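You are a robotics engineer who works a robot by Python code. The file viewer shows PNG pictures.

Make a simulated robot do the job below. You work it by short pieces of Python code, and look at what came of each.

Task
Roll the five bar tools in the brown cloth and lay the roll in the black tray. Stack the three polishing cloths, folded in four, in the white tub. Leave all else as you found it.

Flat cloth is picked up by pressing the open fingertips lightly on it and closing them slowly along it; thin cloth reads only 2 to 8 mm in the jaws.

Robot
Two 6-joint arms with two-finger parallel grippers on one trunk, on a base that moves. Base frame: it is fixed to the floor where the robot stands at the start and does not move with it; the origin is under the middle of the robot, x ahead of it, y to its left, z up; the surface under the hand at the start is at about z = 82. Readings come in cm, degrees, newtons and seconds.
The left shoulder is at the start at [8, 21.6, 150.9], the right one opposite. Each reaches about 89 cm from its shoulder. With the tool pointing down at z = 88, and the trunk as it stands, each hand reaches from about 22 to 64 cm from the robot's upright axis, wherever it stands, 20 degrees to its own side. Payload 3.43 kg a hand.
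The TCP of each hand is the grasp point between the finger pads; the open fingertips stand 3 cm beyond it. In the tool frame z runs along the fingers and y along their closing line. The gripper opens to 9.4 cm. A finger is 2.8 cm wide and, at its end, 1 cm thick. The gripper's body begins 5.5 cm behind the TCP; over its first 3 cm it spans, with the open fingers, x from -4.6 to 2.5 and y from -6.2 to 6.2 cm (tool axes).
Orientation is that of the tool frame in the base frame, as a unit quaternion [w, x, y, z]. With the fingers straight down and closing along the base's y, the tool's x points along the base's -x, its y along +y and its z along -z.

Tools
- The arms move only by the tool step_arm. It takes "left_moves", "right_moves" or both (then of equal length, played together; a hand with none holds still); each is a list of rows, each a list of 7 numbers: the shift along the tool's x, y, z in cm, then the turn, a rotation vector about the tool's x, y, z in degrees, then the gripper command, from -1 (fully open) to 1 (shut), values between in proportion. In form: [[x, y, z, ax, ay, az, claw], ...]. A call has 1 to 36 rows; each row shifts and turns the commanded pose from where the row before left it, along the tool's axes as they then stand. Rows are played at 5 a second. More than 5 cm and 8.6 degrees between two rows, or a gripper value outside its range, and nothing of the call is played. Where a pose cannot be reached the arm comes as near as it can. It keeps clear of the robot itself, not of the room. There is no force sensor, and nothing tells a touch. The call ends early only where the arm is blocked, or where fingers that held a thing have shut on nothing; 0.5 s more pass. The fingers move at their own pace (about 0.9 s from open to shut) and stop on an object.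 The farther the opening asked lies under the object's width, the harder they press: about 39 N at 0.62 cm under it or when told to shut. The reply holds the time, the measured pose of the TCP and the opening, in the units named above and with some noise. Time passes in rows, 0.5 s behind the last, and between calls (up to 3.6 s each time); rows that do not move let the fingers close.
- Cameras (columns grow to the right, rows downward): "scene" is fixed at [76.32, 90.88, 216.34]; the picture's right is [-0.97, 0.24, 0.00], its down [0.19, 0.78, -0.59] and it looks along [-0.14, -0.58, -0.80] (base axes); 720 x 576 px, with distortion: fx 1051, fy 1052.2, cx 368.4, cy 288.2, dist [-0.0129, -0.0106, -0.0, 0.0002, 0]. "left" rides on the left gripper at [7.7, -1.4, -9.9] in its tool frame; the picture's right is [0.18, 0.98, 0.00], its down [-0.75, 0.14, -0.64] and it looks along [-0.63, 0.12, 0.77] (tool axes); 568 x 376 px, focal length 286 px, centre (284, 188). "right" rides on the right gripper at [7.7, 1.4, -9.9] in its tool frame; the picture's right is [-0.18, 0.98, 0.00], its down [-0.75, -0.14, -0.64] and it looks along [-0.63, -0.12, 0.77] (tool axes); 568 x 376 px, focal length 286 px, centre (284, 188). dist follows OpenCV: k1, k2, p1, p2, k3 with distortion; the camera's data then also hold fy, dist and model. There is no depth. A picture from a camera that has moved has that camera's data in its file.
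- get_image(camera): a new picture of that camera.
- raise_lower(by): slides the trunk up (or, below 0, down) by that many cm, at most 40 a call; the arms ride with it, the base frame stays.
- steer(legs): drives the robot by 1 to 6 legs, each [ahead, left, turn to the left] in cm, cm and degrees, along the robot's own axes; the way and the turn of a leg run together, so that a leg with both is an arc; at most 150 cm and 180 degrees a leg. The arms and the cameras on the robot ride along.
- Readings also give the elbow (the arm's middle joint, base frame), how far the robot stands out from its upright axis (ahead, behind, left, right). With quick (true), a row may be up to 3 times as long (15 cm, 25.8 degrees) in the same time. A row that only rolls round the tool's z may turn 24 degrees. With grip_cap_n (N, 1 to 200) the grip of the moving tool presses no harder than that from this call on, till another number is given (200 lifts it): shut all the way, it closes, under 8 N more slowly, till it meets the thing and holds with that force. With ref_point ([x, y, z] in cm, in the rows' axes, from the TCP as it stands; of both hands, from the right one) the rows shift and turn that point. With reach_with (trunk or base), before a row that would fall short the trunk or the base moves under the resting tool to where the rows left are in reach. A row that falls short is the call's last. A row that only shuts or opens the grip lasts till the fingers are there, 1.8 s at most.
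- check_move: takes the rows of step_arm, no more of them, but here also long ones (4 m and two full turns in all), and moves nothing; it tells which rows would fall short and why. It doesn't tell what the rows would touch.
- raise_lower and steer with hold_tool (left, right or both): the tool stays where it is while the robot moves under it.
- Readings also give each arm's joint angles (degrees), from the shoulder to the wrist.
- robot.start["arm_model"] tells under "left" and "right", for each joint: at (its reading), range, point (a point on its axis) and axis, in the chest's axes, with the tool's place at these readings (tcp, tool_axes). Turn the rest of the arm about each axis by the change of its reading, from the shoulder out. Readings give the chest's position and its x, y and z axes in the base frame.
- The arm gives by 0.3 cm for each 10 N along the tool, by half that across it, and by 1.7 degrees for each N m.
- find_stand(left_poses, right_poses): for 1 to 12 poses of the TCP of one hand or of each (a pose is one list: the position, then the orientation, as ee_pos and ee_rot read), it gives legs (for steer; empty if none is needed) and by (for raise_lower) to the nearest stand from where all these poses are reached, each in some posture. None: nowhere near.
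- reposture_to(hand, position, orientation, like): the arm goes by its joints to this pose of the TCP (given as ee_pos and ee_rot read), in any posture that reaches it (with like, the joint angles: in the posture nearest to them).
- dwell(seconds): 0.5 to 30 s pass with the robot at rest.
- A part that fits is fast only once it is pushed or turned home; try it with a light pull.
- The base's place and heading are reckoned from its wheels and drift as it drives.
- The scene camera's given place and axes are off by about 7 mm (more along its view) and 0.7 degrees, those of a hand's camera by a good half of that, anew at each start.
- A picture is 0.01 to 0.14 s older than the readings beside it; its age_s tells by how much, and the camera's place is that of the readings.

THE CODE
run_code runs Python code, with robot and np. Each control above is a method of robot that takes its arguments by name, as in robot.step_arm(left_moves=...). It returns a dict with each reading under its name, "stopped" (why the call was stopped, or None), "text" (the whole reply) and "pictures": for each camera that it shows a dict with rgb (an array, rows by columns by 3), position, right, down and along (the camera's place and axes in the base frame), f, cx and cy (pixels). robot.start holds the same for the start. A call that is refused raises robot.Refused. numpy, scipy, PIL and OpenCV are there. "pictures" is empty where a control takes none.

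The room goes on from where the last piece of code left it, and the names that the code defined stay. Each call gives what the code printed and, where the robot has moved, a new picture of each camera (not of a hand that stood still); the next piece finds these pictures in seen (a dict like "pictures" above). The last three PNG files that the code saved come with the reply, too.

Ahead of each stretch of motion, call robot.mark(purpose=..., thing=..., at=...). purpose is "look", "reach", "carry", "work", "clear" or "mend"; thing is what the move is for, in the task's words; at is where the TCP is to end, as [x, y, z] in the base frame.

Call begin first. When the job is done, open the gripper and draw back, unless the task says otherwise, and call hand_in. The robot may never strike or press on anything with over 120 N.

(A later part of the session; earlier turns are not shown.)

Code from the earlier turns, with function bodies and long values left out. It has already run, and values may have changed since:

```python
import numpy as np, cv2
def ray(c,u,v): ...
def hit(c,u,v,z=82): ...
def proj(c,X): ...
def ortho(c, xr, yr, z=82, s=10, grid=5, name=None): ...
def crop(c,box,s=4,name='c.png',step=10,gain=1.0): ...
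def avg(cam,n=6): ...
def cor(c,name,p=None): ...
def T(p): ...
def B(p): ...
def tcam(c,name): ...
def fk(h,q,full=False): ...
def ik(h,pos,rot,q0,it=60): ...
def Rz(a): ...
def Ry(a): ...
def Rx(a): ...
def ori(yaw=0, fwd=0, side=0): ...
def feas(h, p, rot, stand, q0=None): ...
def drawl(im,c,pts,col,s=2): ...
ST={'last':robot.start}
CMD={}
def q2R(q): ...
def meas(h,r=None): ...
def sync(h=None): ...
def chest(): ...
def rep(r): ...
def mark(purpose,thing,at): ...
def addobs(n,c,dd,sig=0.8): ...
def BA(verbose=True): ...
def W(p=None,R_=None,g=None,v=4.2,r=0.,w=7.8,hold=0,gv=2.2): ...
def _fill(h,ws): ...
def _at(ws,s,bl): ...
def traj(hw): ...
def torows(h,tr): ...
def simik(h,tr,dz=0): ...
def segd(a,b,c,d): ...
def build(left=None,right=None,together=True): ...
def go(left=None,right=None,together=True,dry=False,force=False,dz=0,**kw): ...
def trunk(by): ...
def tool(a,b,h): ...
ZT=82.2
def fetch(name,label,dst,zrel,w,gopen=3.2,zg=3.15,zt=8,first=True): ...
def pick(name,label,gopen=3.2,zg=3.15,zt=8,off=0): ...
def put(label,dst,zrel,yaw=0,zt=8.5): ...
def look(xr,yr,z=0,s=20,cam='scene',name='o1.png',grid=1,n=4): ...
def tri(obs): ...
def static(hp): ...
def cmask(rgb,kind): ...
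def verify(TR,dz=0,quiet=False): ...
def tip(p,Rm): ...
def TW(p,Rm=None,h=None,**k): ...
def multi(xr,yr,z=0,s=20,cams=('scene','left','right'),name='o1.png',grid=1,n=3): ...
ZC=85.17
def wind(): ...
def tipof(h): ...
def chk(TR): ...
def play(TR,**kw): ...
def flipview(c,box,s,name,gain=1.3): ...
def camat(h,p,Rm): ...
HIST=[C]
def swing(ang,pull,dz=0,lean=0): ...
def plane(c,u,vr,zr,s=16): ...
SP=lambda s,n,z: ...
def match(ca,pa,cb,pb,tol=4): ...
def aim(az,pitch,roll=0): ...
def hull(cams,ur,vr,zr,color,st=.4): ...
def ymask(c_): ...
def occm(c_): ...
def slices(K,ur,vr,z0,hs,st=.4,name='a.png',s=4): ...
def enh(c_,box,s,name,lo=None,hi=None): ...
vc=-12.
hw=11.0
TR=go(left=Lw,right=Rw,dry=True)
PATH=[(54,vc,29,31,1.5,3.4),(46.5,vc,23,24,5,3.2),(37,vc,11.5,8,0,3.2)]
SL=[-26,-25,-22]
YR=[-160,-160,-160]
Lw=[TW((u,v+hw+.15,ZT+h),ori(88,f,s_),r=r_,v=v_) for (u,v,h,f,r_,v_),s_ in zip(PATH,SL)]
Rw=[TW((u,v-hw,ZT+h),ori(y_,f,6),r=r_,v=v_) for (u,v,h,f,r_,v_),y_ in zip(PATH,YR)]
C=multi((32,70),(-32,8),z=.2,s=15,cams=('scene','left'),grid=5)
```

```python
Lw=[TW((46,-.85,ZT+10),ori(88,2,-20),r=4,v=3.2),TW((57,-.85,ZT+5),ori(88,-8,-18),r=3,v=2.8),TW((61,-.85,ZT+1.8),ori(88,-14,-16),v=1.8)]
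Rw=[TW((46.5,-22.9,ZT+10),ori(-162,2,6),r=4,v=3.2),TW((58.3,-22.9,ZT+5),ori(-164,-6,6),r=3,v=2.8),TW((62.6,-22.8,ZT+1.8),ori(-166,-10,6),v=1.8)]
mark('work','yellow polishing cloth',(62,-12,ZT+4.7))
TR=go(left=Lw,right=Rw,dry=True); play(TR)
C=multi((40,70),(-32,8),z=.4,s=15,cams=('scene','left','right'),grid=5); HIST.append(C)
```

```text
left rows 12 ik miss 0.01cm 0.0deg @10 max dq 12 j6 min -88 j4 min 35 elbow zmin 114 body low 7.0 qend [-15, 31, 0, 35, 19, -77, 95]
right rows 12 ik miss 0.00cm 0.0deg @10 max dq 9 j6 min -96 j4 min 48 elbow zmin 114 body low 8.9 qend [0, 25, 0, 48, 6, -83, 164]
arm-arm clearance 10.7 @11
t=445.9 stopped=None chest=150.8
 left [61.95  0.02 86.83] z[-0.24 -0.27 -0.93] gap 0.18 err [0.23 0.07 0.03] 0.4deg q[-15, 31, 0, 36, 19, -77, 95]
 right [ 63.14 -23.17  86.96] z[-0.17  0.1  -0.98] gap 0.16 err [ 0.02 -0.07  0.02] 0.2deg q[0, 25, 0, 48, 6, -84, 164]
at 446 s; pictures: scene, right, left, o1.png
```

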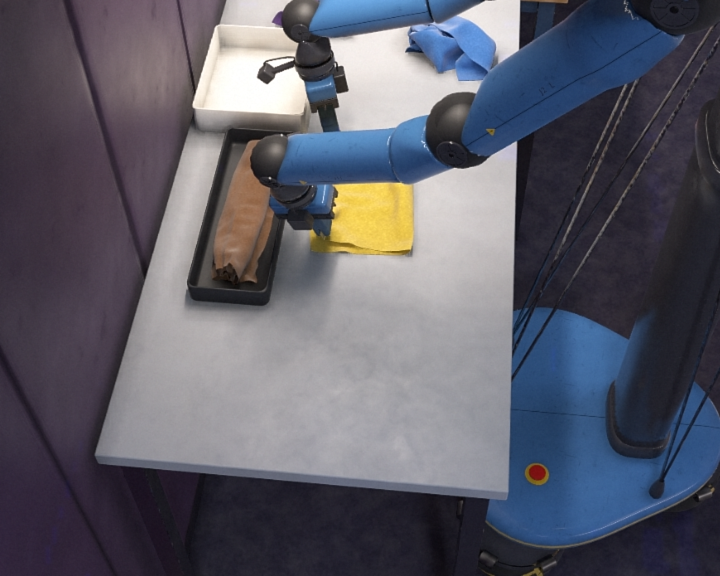

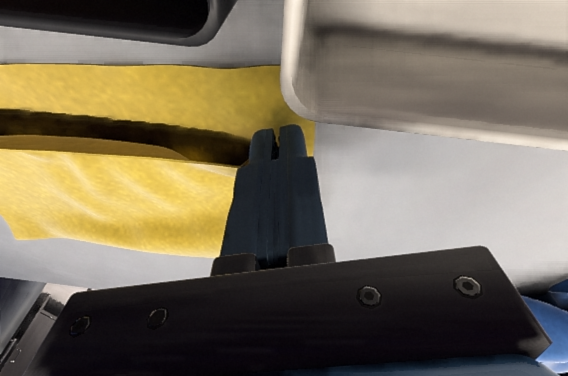

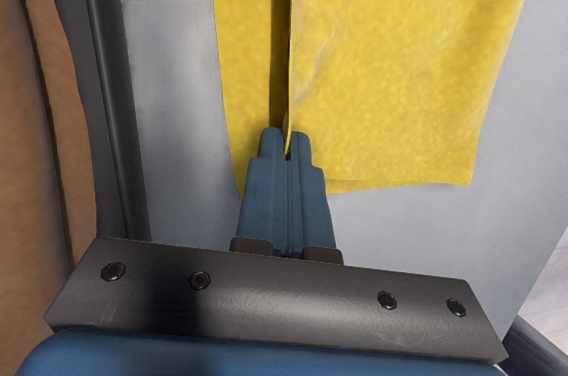

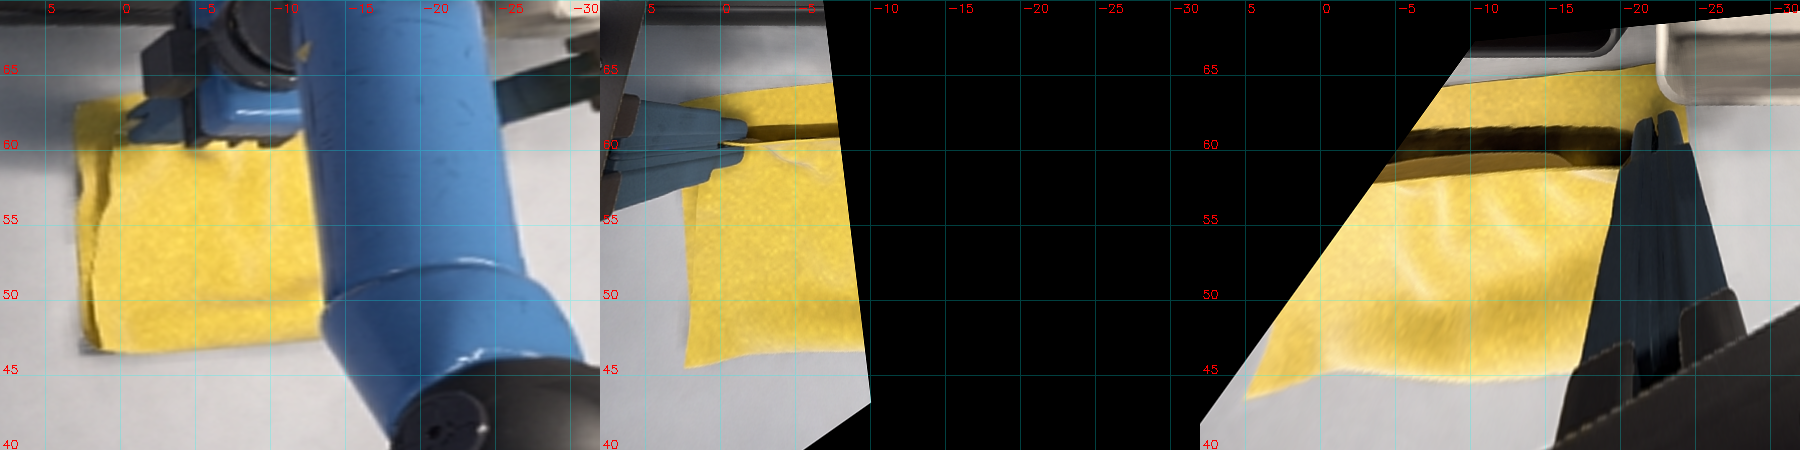

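```python
mark('clear','yellow polishing cloth',(63,-12,ZT+8))
go(left=[TW((61.3,-.85,ZT+1.15),ori(88,-14,-16),v=1),W(g=2.2,gv=9,hold=1)],right=[TW((63.2,-22.8,ZT+1.1),ori(-166,-8,6),v=1),W(g=2.4,gv=9,hold=1)])
mark('reach','yellow polishing cloth',(55,.3,ZC+3))
Lw=[TW((62.8,-.6,ZT+4.5),ori(86,-8,-14),v=2,r=2),TW((55,.3,ZT+4),ori(0,0,-2.6),g=3.8,w=8.3)]
Rw=[TW((63.5,-23.2,ZT+6),ori(-162,-2,6),v=2.2,r=2.5),TW((56,-37,ZT+12),ori(-75,5,0),g=4,w=8.3)]
TR=go(left=Lw,right=Rw,dry=True); play(TR)
C=multi((40,70),(-32,8),z=.4,s=15,cams=('scene','left','right'),grid=5); HIST.append(C)
```

```text
t=447.2 stopped=None chest=150.8
 left [62.22  0.06 86.2 ] z[-0.24 -0.27 -0.93] gap 2.18 err [0.19 0.11 0.05] 0.4deg q[-15, 34, 0, 30, 19, -74, 94]
 right [ 63.6  -23.17  86.33] z[-0.14  0.11 -0.98] gap 2.37 err [-0.02 -0.06  0.08] 0.2deg q[0, 25, 0, 47, 6, -81, 164]
left rows 14 ik miss 0.01cm 0.0deg @13 max dq 9 j6 min -86 j4 min 36 elbow zmin 116 body low 7.4 qend [-25, 8, 0, 78, 2, -85, 25]
right rows 14 ik miss 0.01cm 0.0deg @13 max dq 10 j6 min -97 j4 min 53 elbow zmin 115 body low 9.6 qend [19, 3, 0, 98, 2, -97, 56]
arm-arm clearance 10.8 @0
t=450.7 stopped=None chest=150.8
 left [55.18  0.47 89.23] z[-0.   -0.05 -1.  ] gap 3.69 err [0.18 0.03 0.03] 0.2deg q[-25, 8, 0, 78, 2, -85, 25]
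 right [ 55.69 -37.08  97.26] z[ 0.09 -0.   -1.  ] gap 3.95 err [-0.05 -0.08  0.07] 0.2deg q[19, 3, 0, 99, 1, -97, 56]
at 451 s; pictures: scene, right, left, o1.png
```

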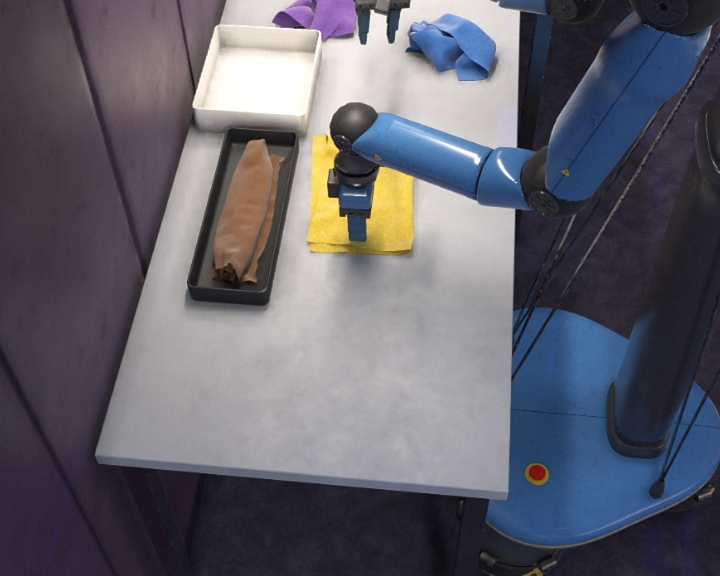

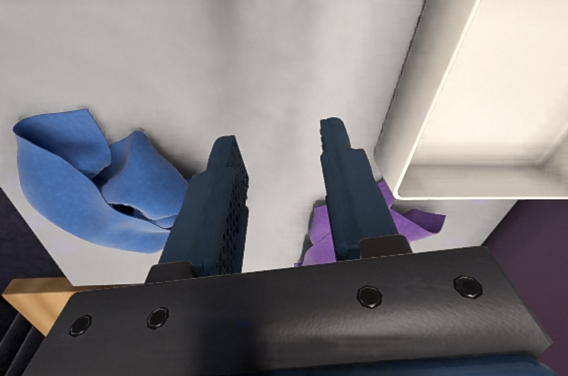

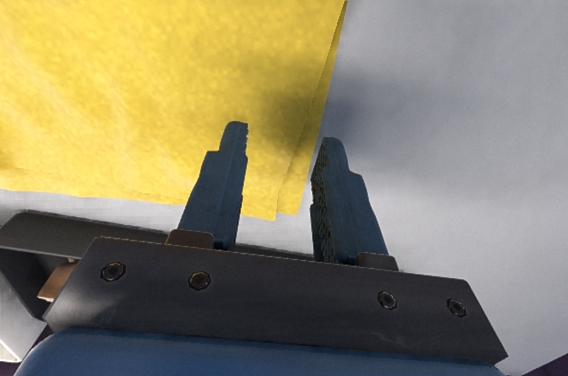

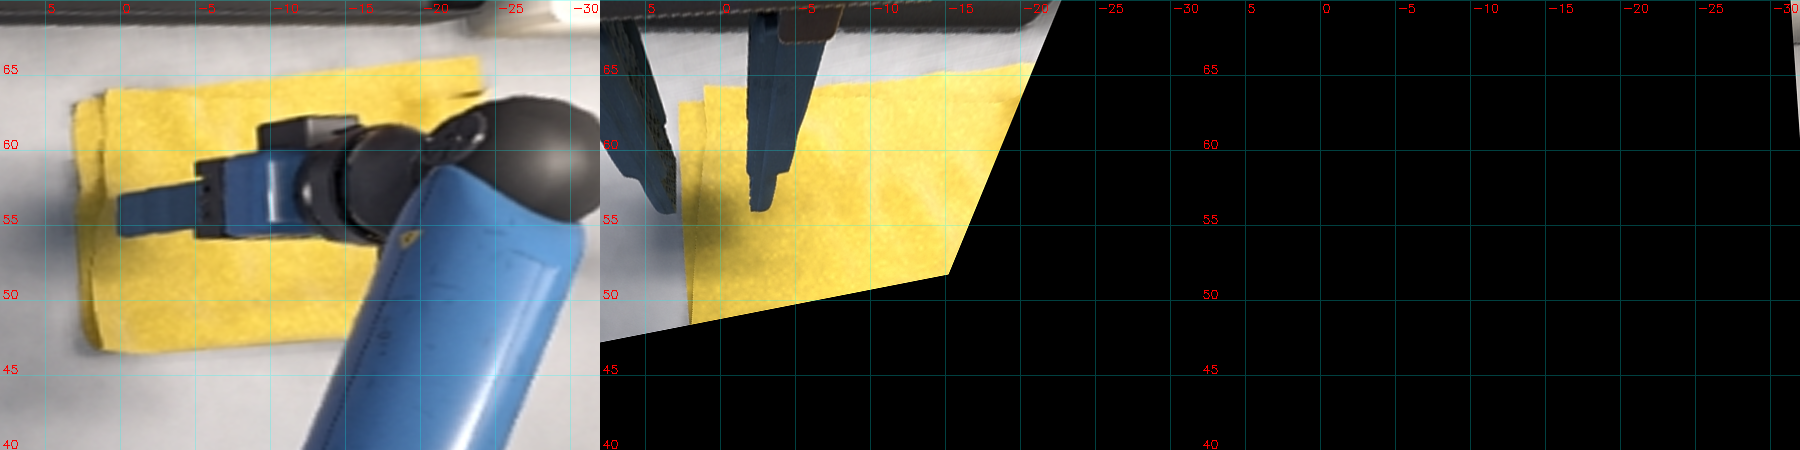

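```python
Rp=ori(3,0,-2.6)
r=go(left=[TW((55,.05,ZT+1.2),Rp,g=3.9,v=2),TW((55,.05,ZT-.12),Rp,v=.6),TW((55.1,-1.65,ZT-.12),Rp,g=0,gv=.65,hold=2)])
C={k:tcam(avg(k,4),k) for k in ('scene','left')}; HIST.append(C)
crop(C['left'],(180,0,400,230),4,'a.png',gain=.8); crop(C['scene'],(295,190,425,270),8,'b.png',gain=.8)
```

```text
t=453.7 stopped=None chest=150.9
 left [55.3  -1.46 85.3 ] z[ 0.01 -0.04 -1.  ] gap 0.39 err [0.2  0.05 0.22] 0.5deg q[-27, 12, 0, 66, 2, -76, 30]
 right [ 55.65 -37.05  97.29] z[ 0.09 -0.   -1.  ] gap 3.95 err [-0.09 -0.05  0.1 ] 0.2deg q[19, 3, 0, 99, 1, -97, 56]
at 454 s; pictures: scene, left, a.png, b.png
```

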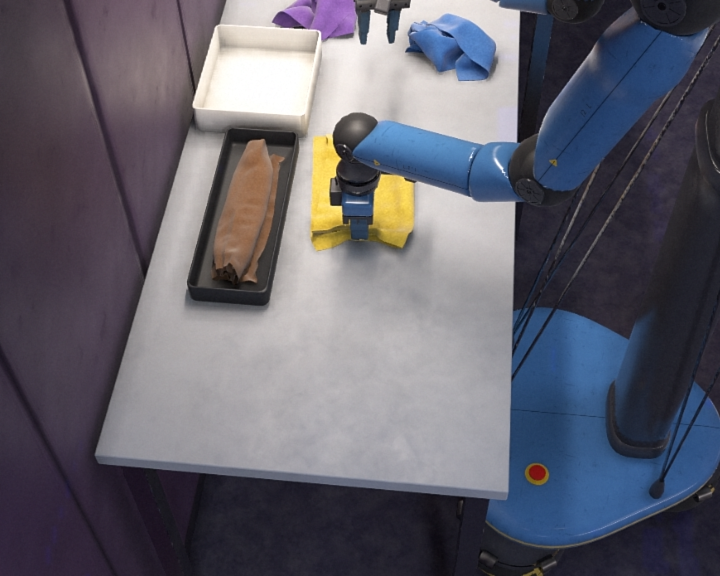

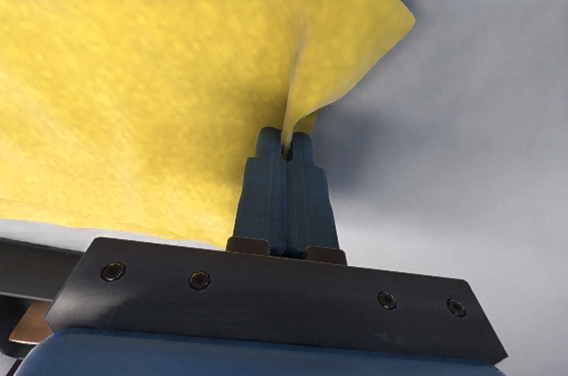

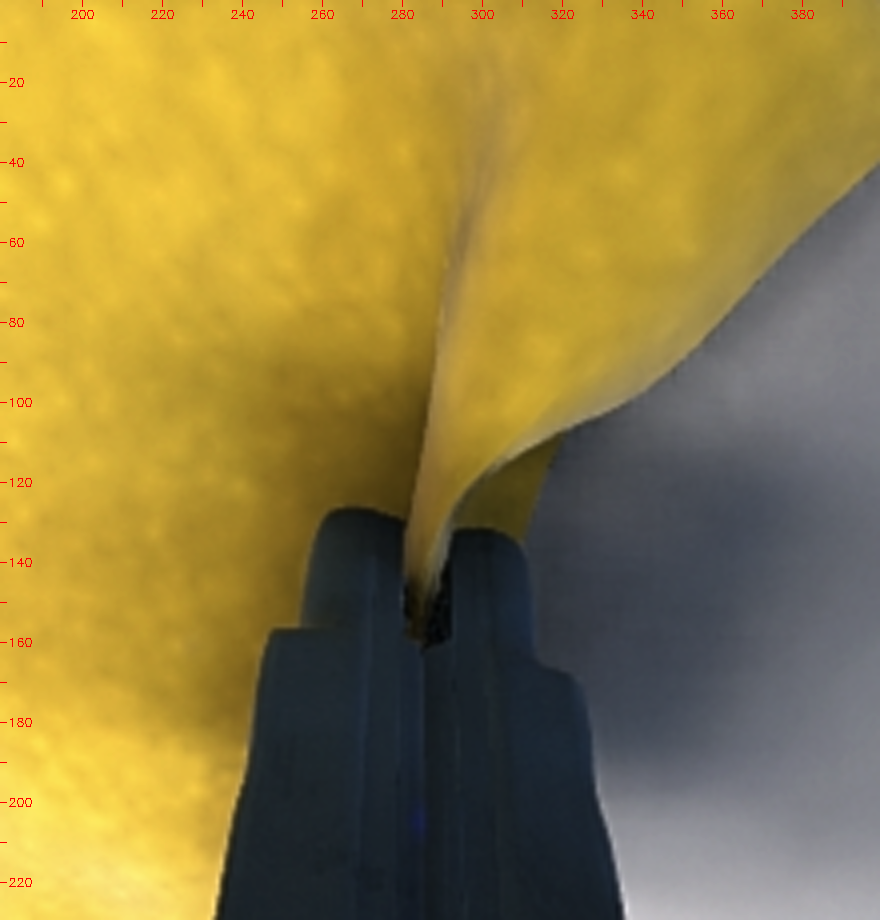

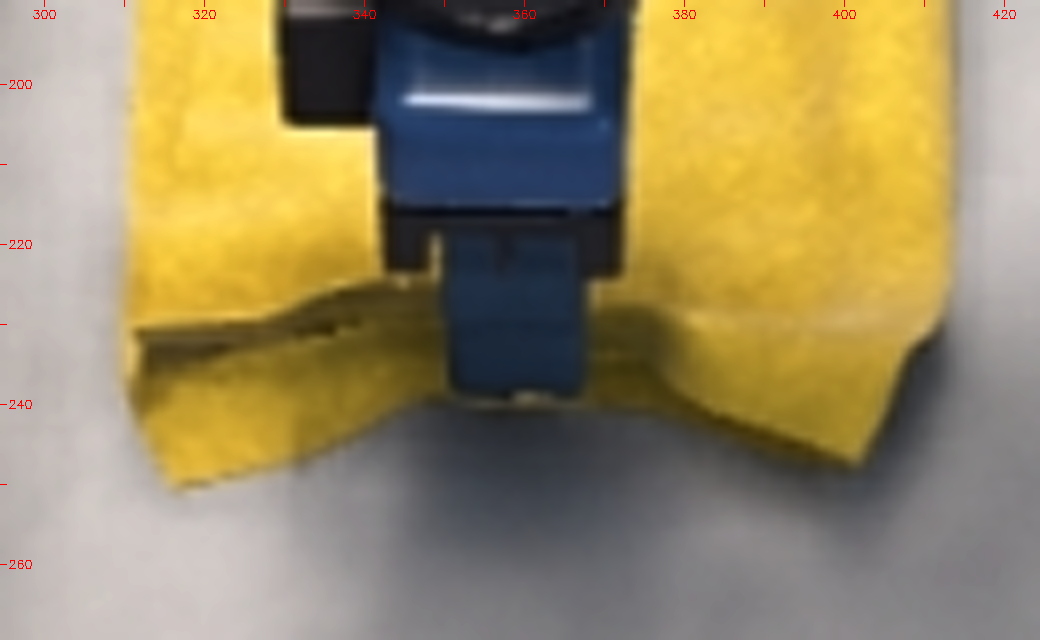

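```python
mark('work','yellow polishing cloth',(56.5,-20.5,ZT+4.5))
go(left=[TW((55.1,-3.3,ZT+5),ori(3,0,-2),r=2.5,v=2),TW((55.5,-10,ZT+7.8),ori(3,0,5),r=3,v=2.4),TW((56.1,-16.5,ZT+5.6),ori(3,0,14),r=2,v=2.4),TW((56.4,-19.3,ZT+2.8),ori(3,0,18),v=1.8)])
C=multi((40,70),(-32,8),z=.6,s=15,cams=('scene','left'),grid=5); HIST.append(C)
```

```text
left rows 12 ik miss 4.26cm 1.9deg @11 max dq 20 j6 min -90 j4 min 17 elbow zmin 116 body low 8.9 qend [-50, 45, 0, 17, -11, -75, 57]
arm-arm clearance -0.2 @11
Traceback (most recent call last):
  File "code169", line 3, in <module>
    go(left=[TW((55.1,-3.3,ZT+5),ori(3,0,-2),r=2.5,v=2),TW((55.5,-10,ZT+7.8),ori(3,0,5),r=3,v=2.4),TW((56.1,-16.5,ZT+5.6),ori(3,0,14),r=2,v=2.4),TW((56.4,-19.3,ZT+2.8),ori(3,0,18),v=1.8)])
    ~~^^^^^^^^^^^^^^^^^^^^^^^^^^^^^^^^^^^^^^^^^^^^^^^^^^^^^^^^^^^^^^^^^^^^^^^^^^^^^^^^^^^^^^^^^^^^^^^^^^^^^^^^^^^^^^^^^^^^^^^^^^^^^^^^^^^^^^^^^^^^^^^^^^^^^^^^^^^^^^^^^^^^^^^^^^^^^^^^^^^^^^
  File "code12", line 112, in go
    if not ok and not force: raise Exception('plan not ok')
                             ^^^^^^^^^^^^^^^^^^^^^^^^^^^^^^
Exception: plan not ok
at 454 s; pictures: none, as the robot has not moved
```

```python
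sv=dict(CMD)
r=robot.raise_lower(by=-11,hold_tool='both'); ST['last']=r; rep(r); sync()
Lw=[TW((55.1,-3.3,ZT+5),ori(3,0,-2),r=2.5,v=2),TW((55.5,-10,ZT+7.8),ori(3,0,4),r=3,v=2.4),TW((56.1,-16.5,ZT+5.6),ori(3,0,9),r=2,v=2.4),TW((56.4,-19.3,ZT+2.8),ori(3,0,12),v=1.8)]
Rw=[TW((55,-44,ZT+11),ori(-25,8,0),w=6)]
TR=go(left=Lw,right=Rw,together=False,dry=True); 
if verify(TR,quiet=True):
    play(TR)
    C=multi((40,70),(-32,8),z=.6,s=15,cams=('scene','left'),grid=5); HIST.append(C)
```

```text
t=455.7 stopped=None chest=141.5
 left [55.26 -1.47 85.32] z[ 0.01 -0.04 -1.  ] gap 0.39 err [0.16 0.04 0.24] 0.4deg q[-27, 9, 0, 87, 2, -94, 31]
 right [ 55.72 -37.07  97.34] z[ 0.09 -0.   -1.  ] gap 3.95 err [-0.02 -0.07  0.15] 0.2deg q[19, 7, 0, 112, 2, -114, 56]
left rows 12 ik miss 0.01cm 0.0deg @0 max dq 9 j6 min -107 j4 min 42 elbow zmin 106 body low 9.4 qend [-48, 40, 0, 42, -8, -91, 52]
right rows 12 ik miss 0.01cm 0.0deg @8 max dq 7 j6 min -113 j4 min 108 elbow zmin 106 body low 18.7 qend [30, 7, 0, 108, 4, -109, -4]
arm-arm clearance 9.8 @11
t=458.6 stopped=None chest=141.5
 left [ 56.41 -19.94  87.71] z[-0.    0.21 -0.98] gap 0.39 err [ 0.01 -0.01 -0.22] 0.3deg q[-48, 40, 0, 41, -8, -91, 52]
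 right [ 54.58 -44.01  96.08] z[ 0.14  0.   -0.99] gap 3.95 err [-0.   -0.01 -0.09] 0.2deg q[30, 7, 0, 108, 4, -109, -4]
at 459 s; pictures: scene, right, left, o1.png
```

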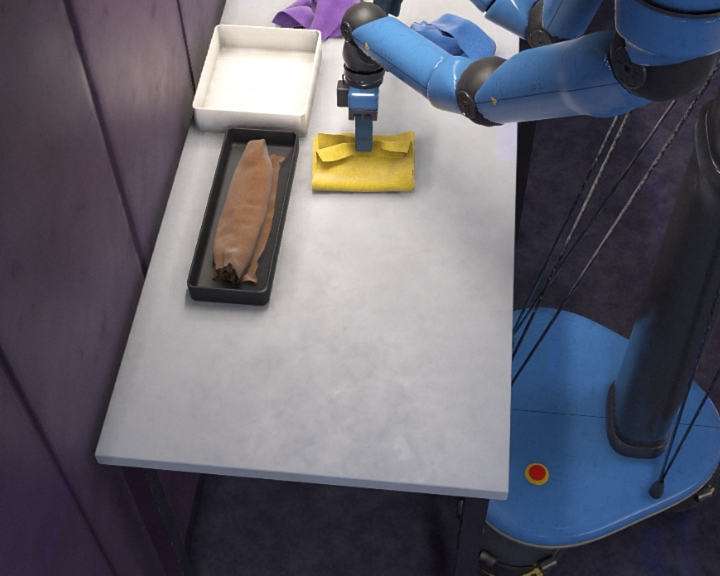

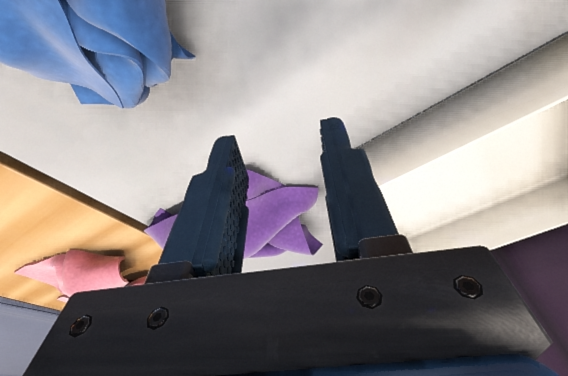

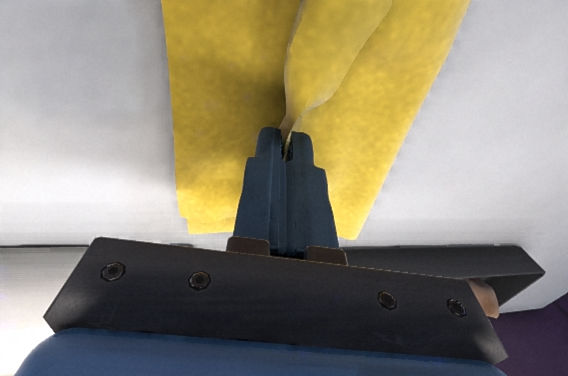

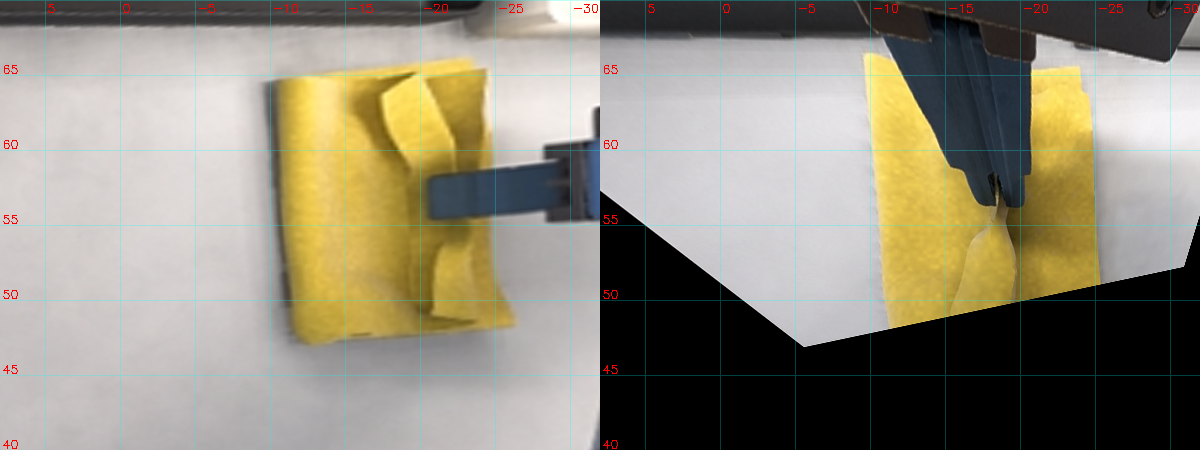

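```python
mark('work','yellow polishing cloth',(56.7,-27,ZT+5))
Lw=[TW((56.5,-20,ZT+1.9),ori(3,0,14),v=1.2),W(g=3.0,gv=9,hold=1),TW((56.7,-26.5,ZT+1.7),ori(3,0,-2),v=1.6,r=1.5),TW((56,-25,ZT+7),ori(3,0,-6),v=2.5,r=3),TW((52,8,ZT+13),ori(20,12,-10),v=4.4)]
Rw=[W(hold=1),W(hold=1),W(hold=1),W(hold=1),TW((56.3,-13,ZT+8),ori(3,0,0),g=5,v=4.4)]
TR=go(left=Lw,right=Rw,dry=True); chk(TR)
```

```text
left rows 19 ik miss 0.02cm 0.0deg @5 max dq 14 j6 min -106 j4 min 29 elbow zmin 105 body low 8.6 qend [-13, -6, 0, 126, 7, -106, 37]
right rows 19 ik miss 0.01cm 0.0deg @10 max dq 6 j6 min -111 j4 min 103 elbow zmin 105 body low 16.5 qend [-17, 8, 0, 103, 0, -110, 14]
arm-arm clearance 7.5 @9
every row is in reach
at 459 s; pictures: scene
```

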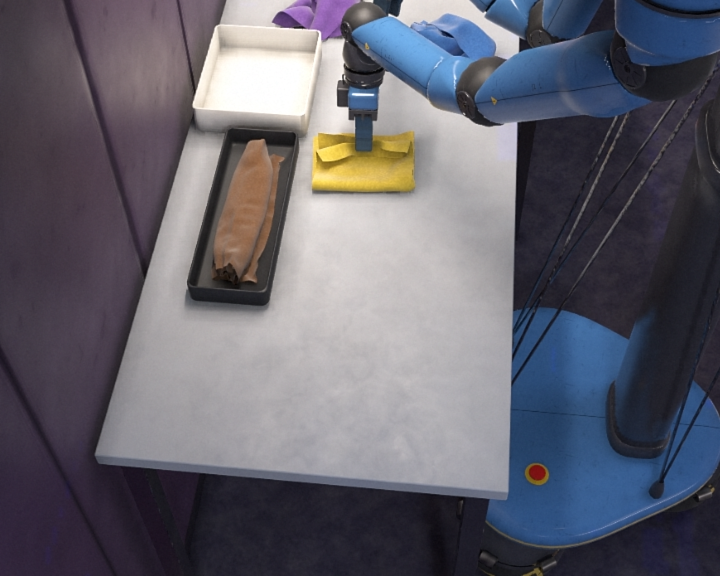

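```python
Lw=[TW((56.5,-20,ZT+1.9),ori(3,0,14),v=1.2),W(g=3.0,gv=9,hold=1),TW((56.7,-26.5,ZT+1.7),ori(3,0,-2),v=1.6,r=1.5),TW((56,-26,ZT+6.5),ori(3,0,-6),v=2.5)]
go(left=Lw)
C=multi((40,70),(-32,-2),z=.8,s=18,cams=('scene','left'),grid=5); HIST.append(C)
```

```text
t=462.0 stopped=None chest=141.3
 left [ 55.95 -25.68  91.47] z[-0.   -0.1  -0.99] gap 2.99 err [-0.05  0.01 -0.21] 0.3deg q[-48, 36, 0, 56, 4, -88, 51]
 right [ 54.6  -44.02  96.07] z[ 0.14  0.   -0.99] gap 3.95 err [ 0.01 -0.02 -0.1 ] 0.1deg q[30, 7, 0, 109, 4, -109, -4]
at 462 s; pictures: scene, left, o1.png
```

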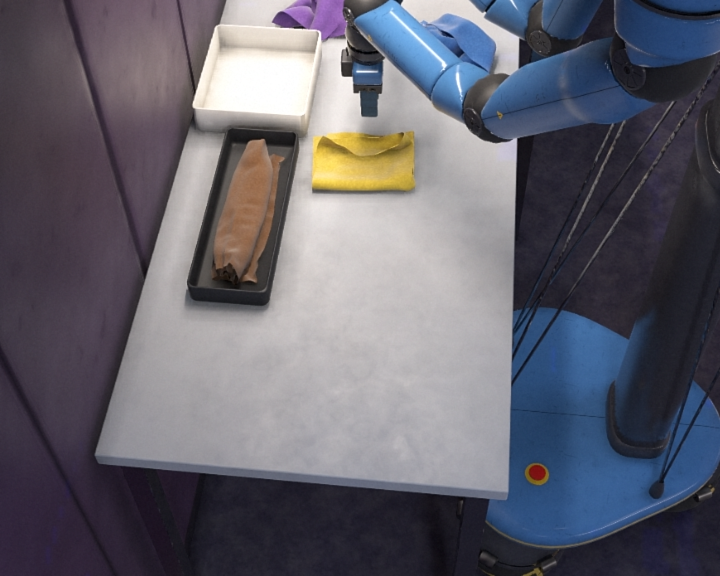

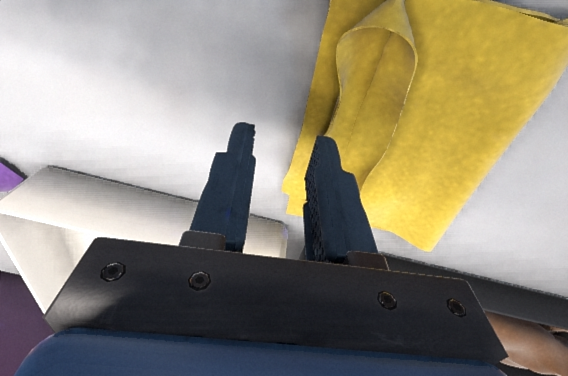

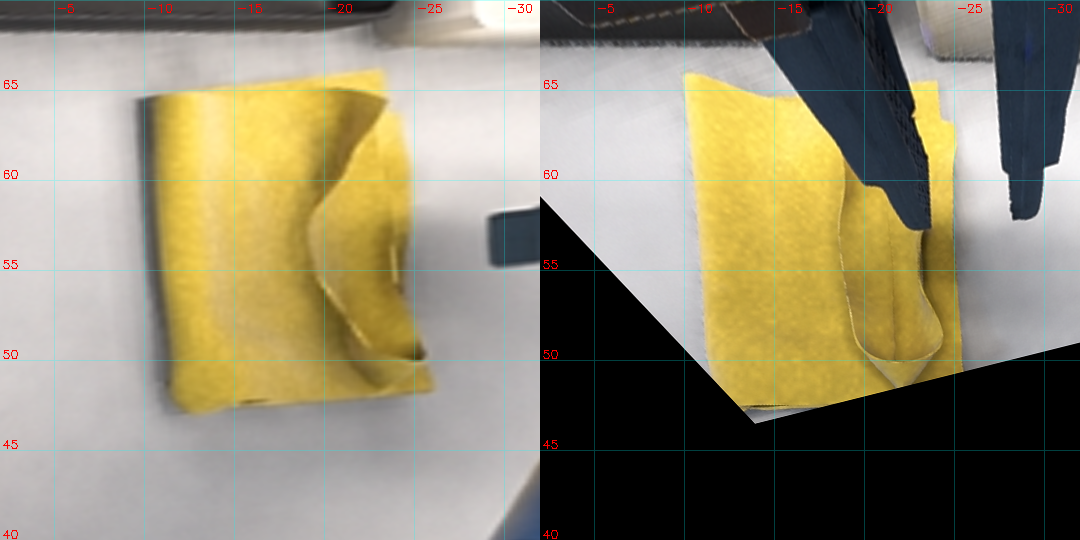

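```python
crop(C['scene'],(305,120,425,200),9,'a.png',gain=.8); crop(C['left'],(270,0,568,260),4,'b.png',gain=.8)
print(tri([(C['scene'],(355,156)),(C['left'],(405,100))]))
print(tri([(C['scene'],(405,133)),(C['left'],(337,50))]))
print(tri([(C['scene'],(313,191)),(C['left'],(432,250))]))
```

```text
(array([ 55.9 , -18.81,  82.29]), [[12.2, 3.9], [-16.6, 30.5]])
(array([ 50.5 , -24.33,  84.27]), [[-4.8, -1.3], [7.3, -17.3]])
(array([ 64.79, -10.11,  83.23]), [[-2.4, -1.9], [3.6, -4.5]])
at 462 s; pictures: a.png, b.png
```

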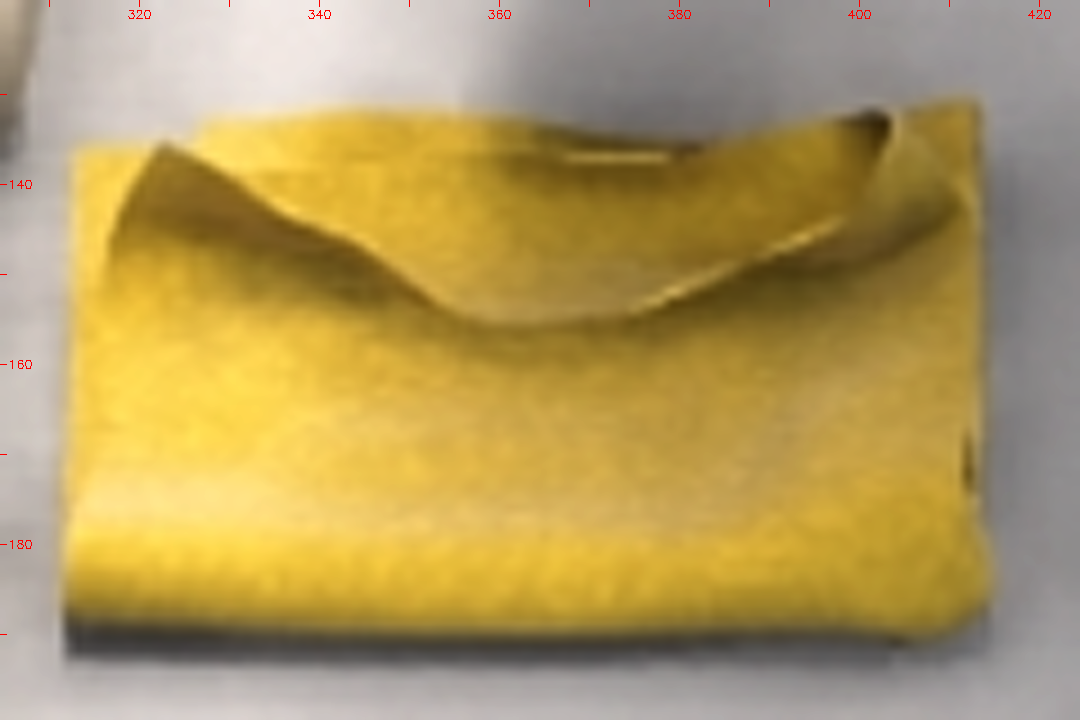

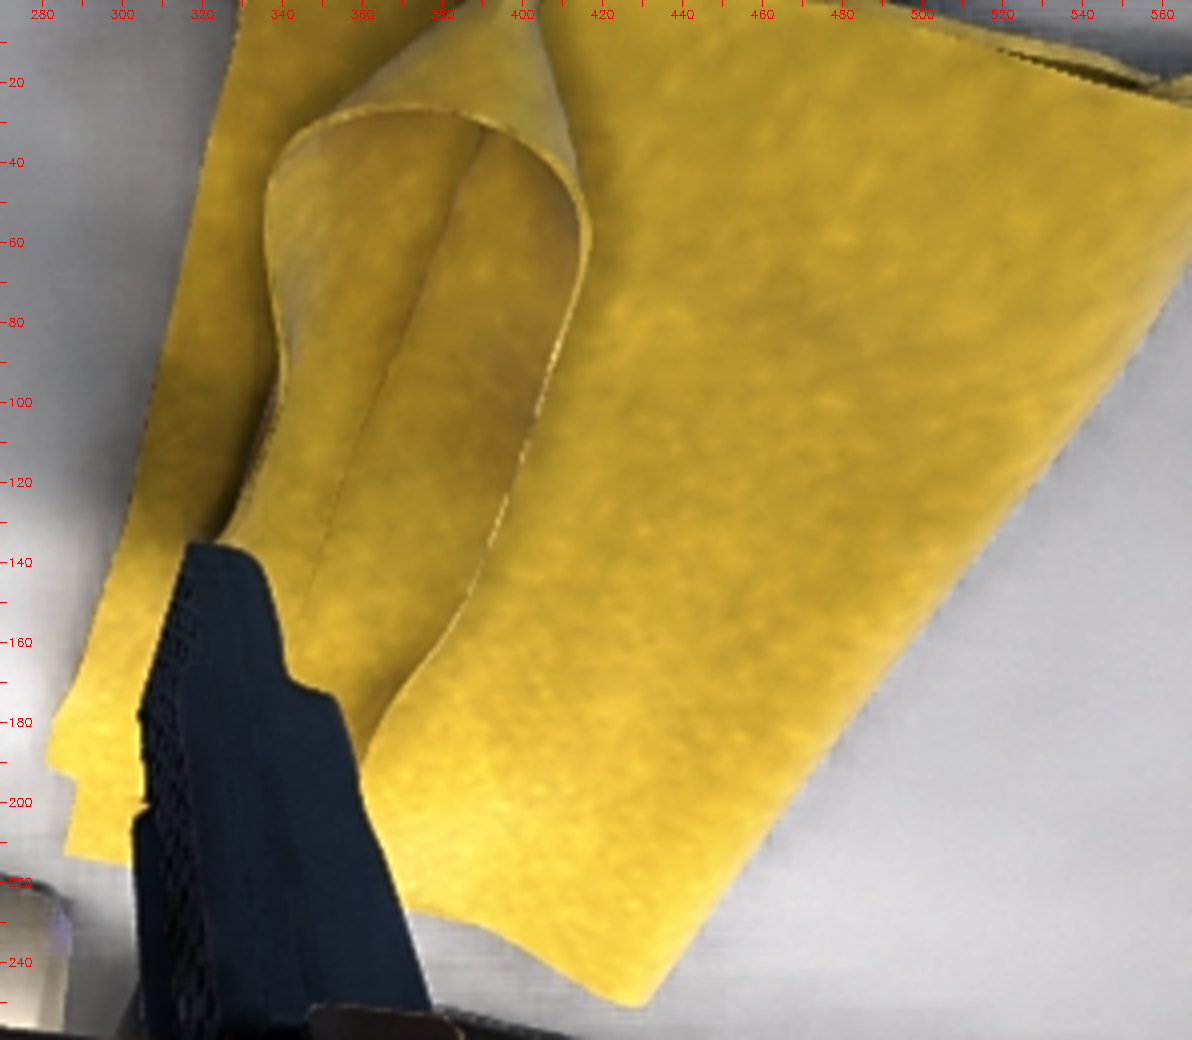

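```python
mark('mend','yellow polishing cloth',(55,-25.5,ZT+4))
Rs=ori(3,0,-6)
go(left=[TW((54.6,-16.2,ZT+5),Rs,g=0,v=3.2,r=2),TW((54.6,-16.2,ZT+1.1),Rs,v=1.8,r=.3),TW((54.9,-23,ZT+1.05),Rs,v=1.4,r=1),TW((55,-26.5,ZT+1.3),Rs,v=1.4,r=1),TW((55,-26.5,ZT+6.5),Rs,v=2.6)])
C=multi((40,70),(-32,-2),z=.8,s=18,cams=('scene','left'),grid=5); HIST.append(C)
crop(C['scene'],(305,115,425,200),9,'a.png',gain=.8)
```

```text
t=465.5 stopped=None chest=141.3
 left [ 54.9  -26.17  91.47] z[-0.   -0.1  -0.99] gap 0.00 err [-0.1   0.02 -0.21] 0.2deg q[-49, 35, 0, 58, 4, -88, 52]
 right [ 54.58 -44.    96.09] z[ 0.14  0.   -0.99] gap 3.95 err [-0.01  0.   -0.08] 0.1deg q[30, 7, 0, 109, 4, -109, -4]
at 465 s; pictures: scene, left, o1.png, a.png
```

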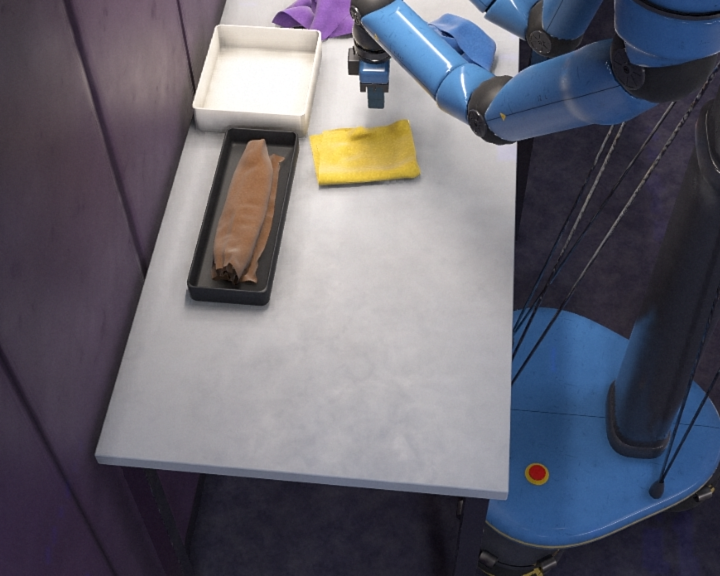

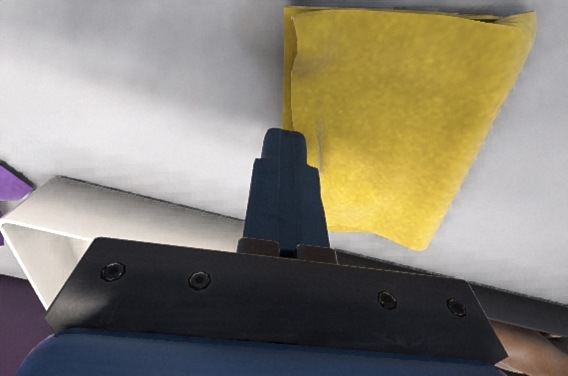

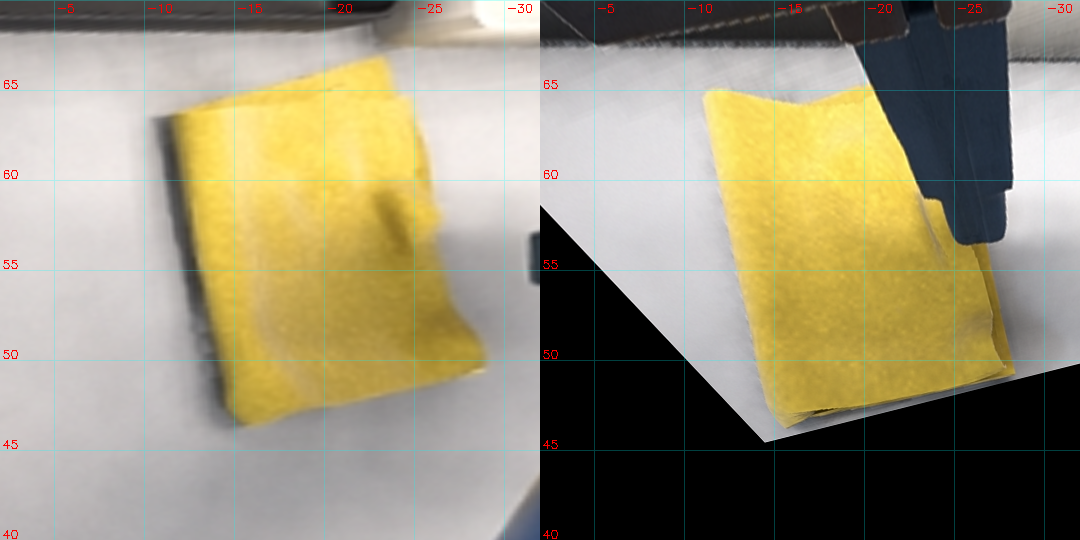

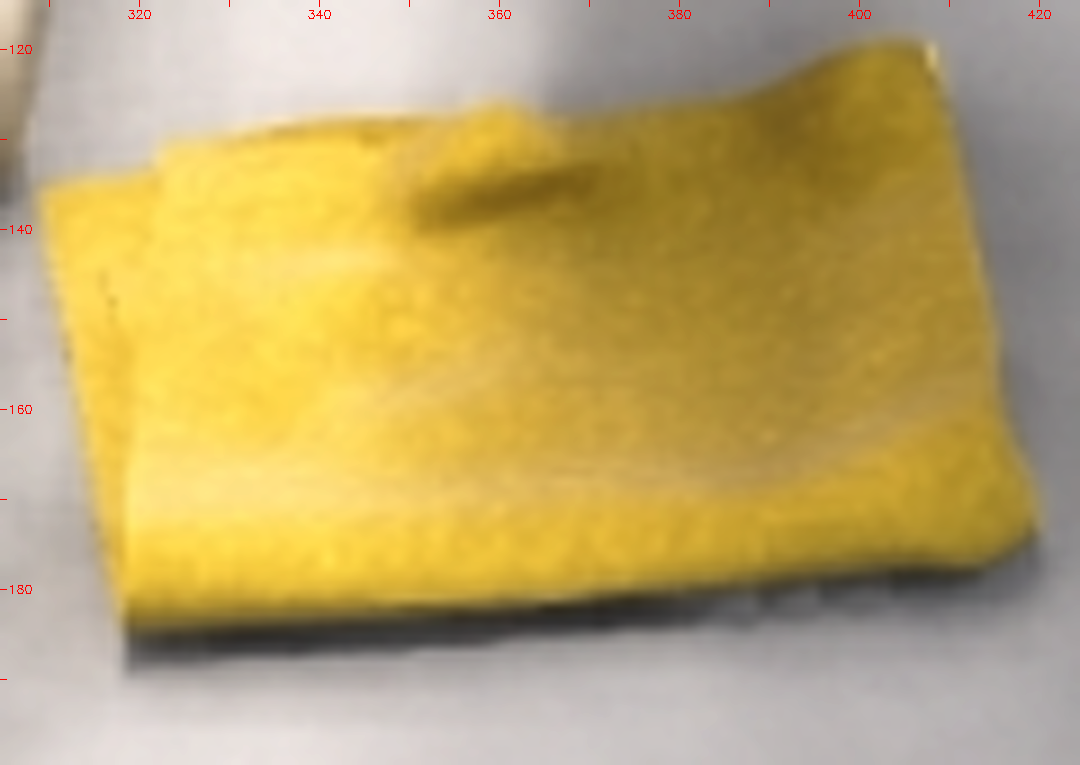

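```python
sp=np.array([55.3,-13.0,0]); no=np.array([-np.sin(np.radians(12)),np.cos(np.radians(12)),0])
Rp=Rz(12)@ori(0,0,-7)
gc=sp-.9*no
mark('reach','yellow polishing cloth',(gc[0],gc[1],ZC+.4))
Lw=[TW((52,10,ZT+14),ori(30,15,-25),g=4,v=4.4)]
Rw=[W(hold=2),TW(gc+[0,0,ZT+5.5],Rp,g=3.5,v=4.2,r=2),TW(gc+[0,0,ZT+3.3],Rp,v=2)]
TR=go(left=Lw,right=Rw,together=False,dry=True); play(TR)
C=multi((42,68),(-30,-6),z=1.0,s=20,cams=('right',),grid=1); HIST.append(C)
```

```text
left rows 12 ik miss 0.01cm 0.0deg @1 max dq 13 j6 min -102 j4 min 67 elbow zmin 105 body low 14.6 qend [3, -10, 0, 128, 25, -102, 40]
right rows 12 ik miss 0.02cm 0.0deg @11 max dq 7 j6 min -109 j4 min 97 elbow zmin 105 body low 11.0 qend [-21, 5, 0, 97, -7, -103, 7]
arm-arm clearance 8.4 @0
t=468.3 stopped=None chest=141.3
 left [51.23 11.22 98.69] z[ 0.26 -0.41 -0.88] gap 4.03 err [ 0.01  0.   -0.14] 0.2deg q[2, -10, 0, 128, 25, -102, 40]
 right [ 55.41 -13.52  88.43] z[ 0.02 -0.12 -0.99] gap 3.67 err [ 0.    0.01 -0.05] 0.2deg q[-21, 5, 0, 97, -7, -103, 7]
at 468 s; pictures: scene, right, left, o1.png
```

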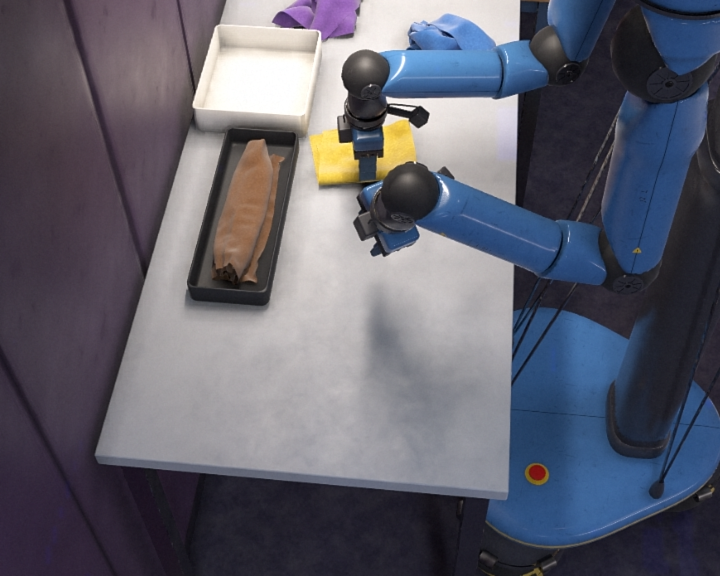

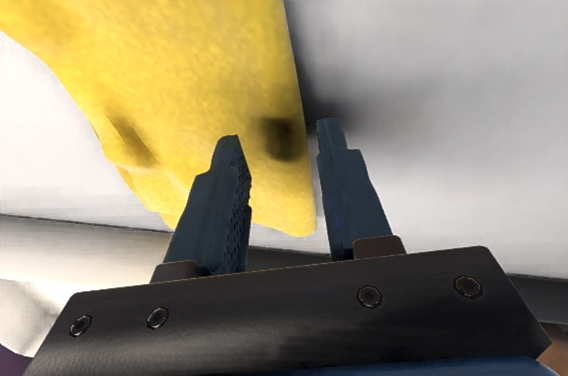

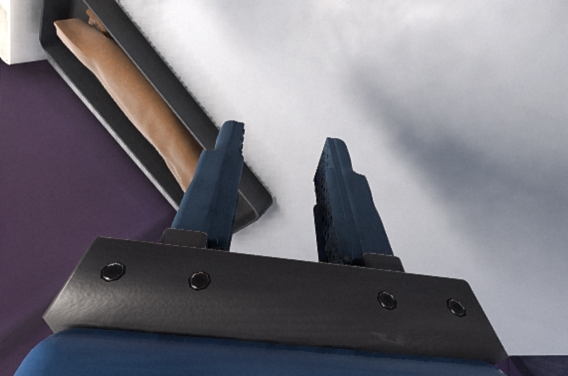

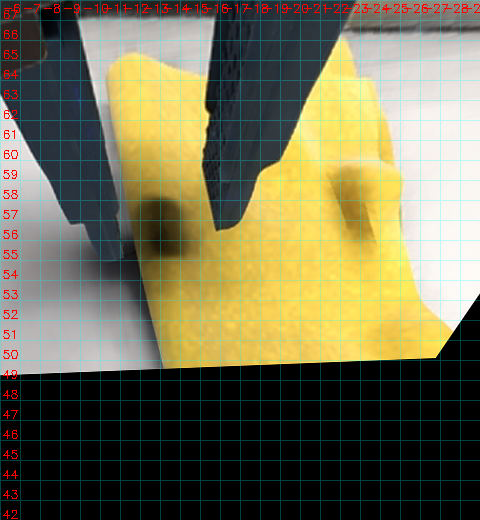

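```python
sp=np.array([55.3,-11.95,0]); gc=sp-1.0*no
r=go(right=[TW(gc+[0,0,ZT+2.2],Rp,v=2,r=.6),TW(gc+[0,0,ZT+.42],Rp,v=.9),TW(gc-1.3*no+[0,0,ZT+.25],Rp,g=0,gv=.9,hold=2)])
mark('carry','yellow polishing cloth',(78,-34,ZT+21))
TR=go(right=[TW((57,-18,ZT+11),Rz(20)@ori(0,8,-5),r=4,v=3),TW((66,-28,ZT+19),ori(58,24,0),r=5),TW((79,-33.8,ZT+19.5),ori(90,32,0))],dry=True); play(TR)
C={k:tcam(avg(k,3),k) for k in ('scene','right')}; HIST.append(C)
crop(C['scene'],(185,0,335,140),6,'a.png',gain=.8)
```

```text
t=470.6 stopped=None chest=141.3
 left [51.21 11.27 98.68] z[ 0.26 -0.41 -0.88] gap 4.03 err [-0.01  0.05 -0.15] 0.2deg q[2, -10, 0, 128, 25, -102, 40]
 right [ 55.69 -13.74  85.58] z[ 0.02 -0.12 -0.99] gap 0.65 err [-0.01  0.1   0.15] 0.1deg q[-20, 5, 0, 92, -7, -98, 7]
right rows 14 ik miss 0.00cm 0.0deg @4 max dq 10 j6 min -107 j4 min 91 elbow zmin 105 body low 9.4 qend [11, 26, 0, 91, 6, -86, -100]
arm-arm clearance 14.3 @0
t=473.9 stopped=None chest=141.3
 left [51.26 11.23 98.67] z[ 0.26 -0.41 -0.88] gap 4.03 err [ 0.04  0.   -0.16] 0.2deg q[2, -10, 0, 128, 25, -102, 40]
 right [ 77.42 -33.75 104.24] z[ 0.53  0.   -0.85] gap 0.44 err [ 0.01  0.05 -0.  ] 0.2deg q[10, 26, 0, 92, 6, -86, -99]
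at 476 s; pictures: scene, right, a.png
```

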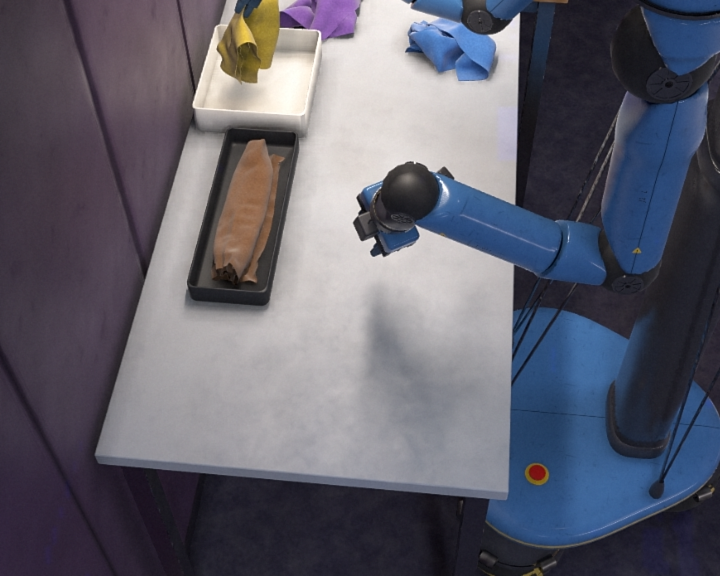

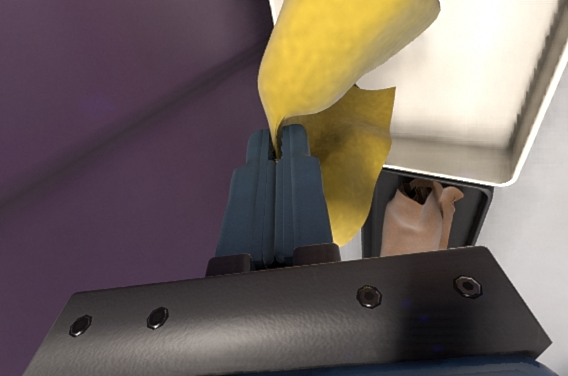

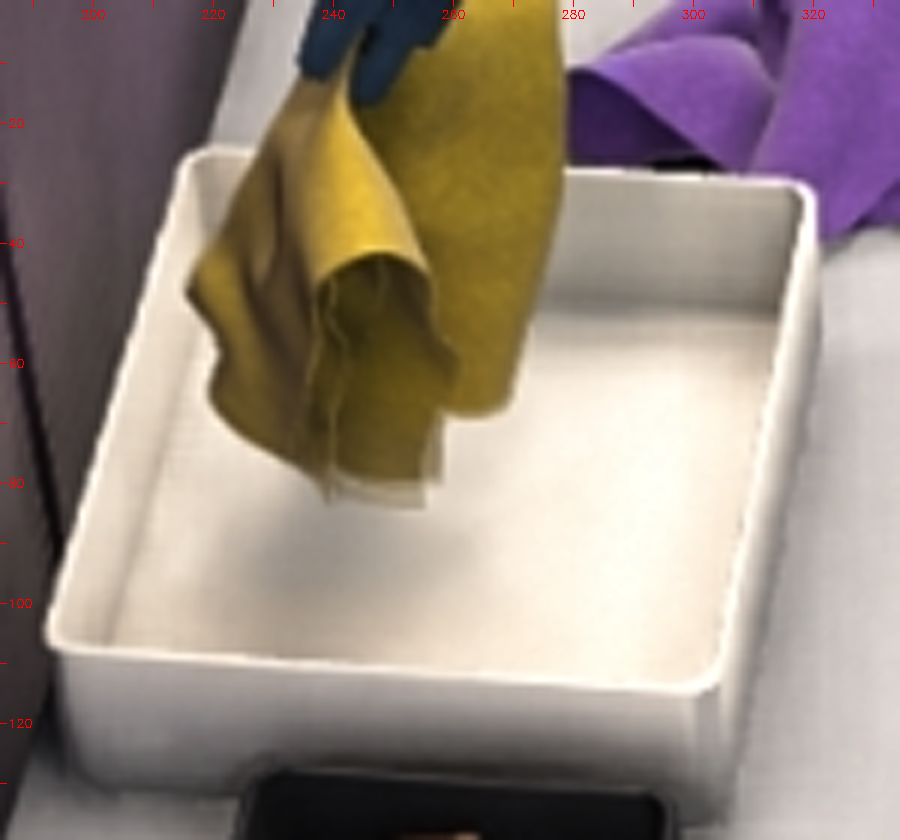

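```python
C={k:tcam(avg(k,4),k) for k in ('scene','right')}; HIST.append(C)
crop(C['scene'],(185,0,335,140),6,'a.png',gain=1.1); crop(C['right'],(240,0,460,260),4,'b.png',gain=1.1)
```

```text
at 477 s; pictures: a.png, b.png
```

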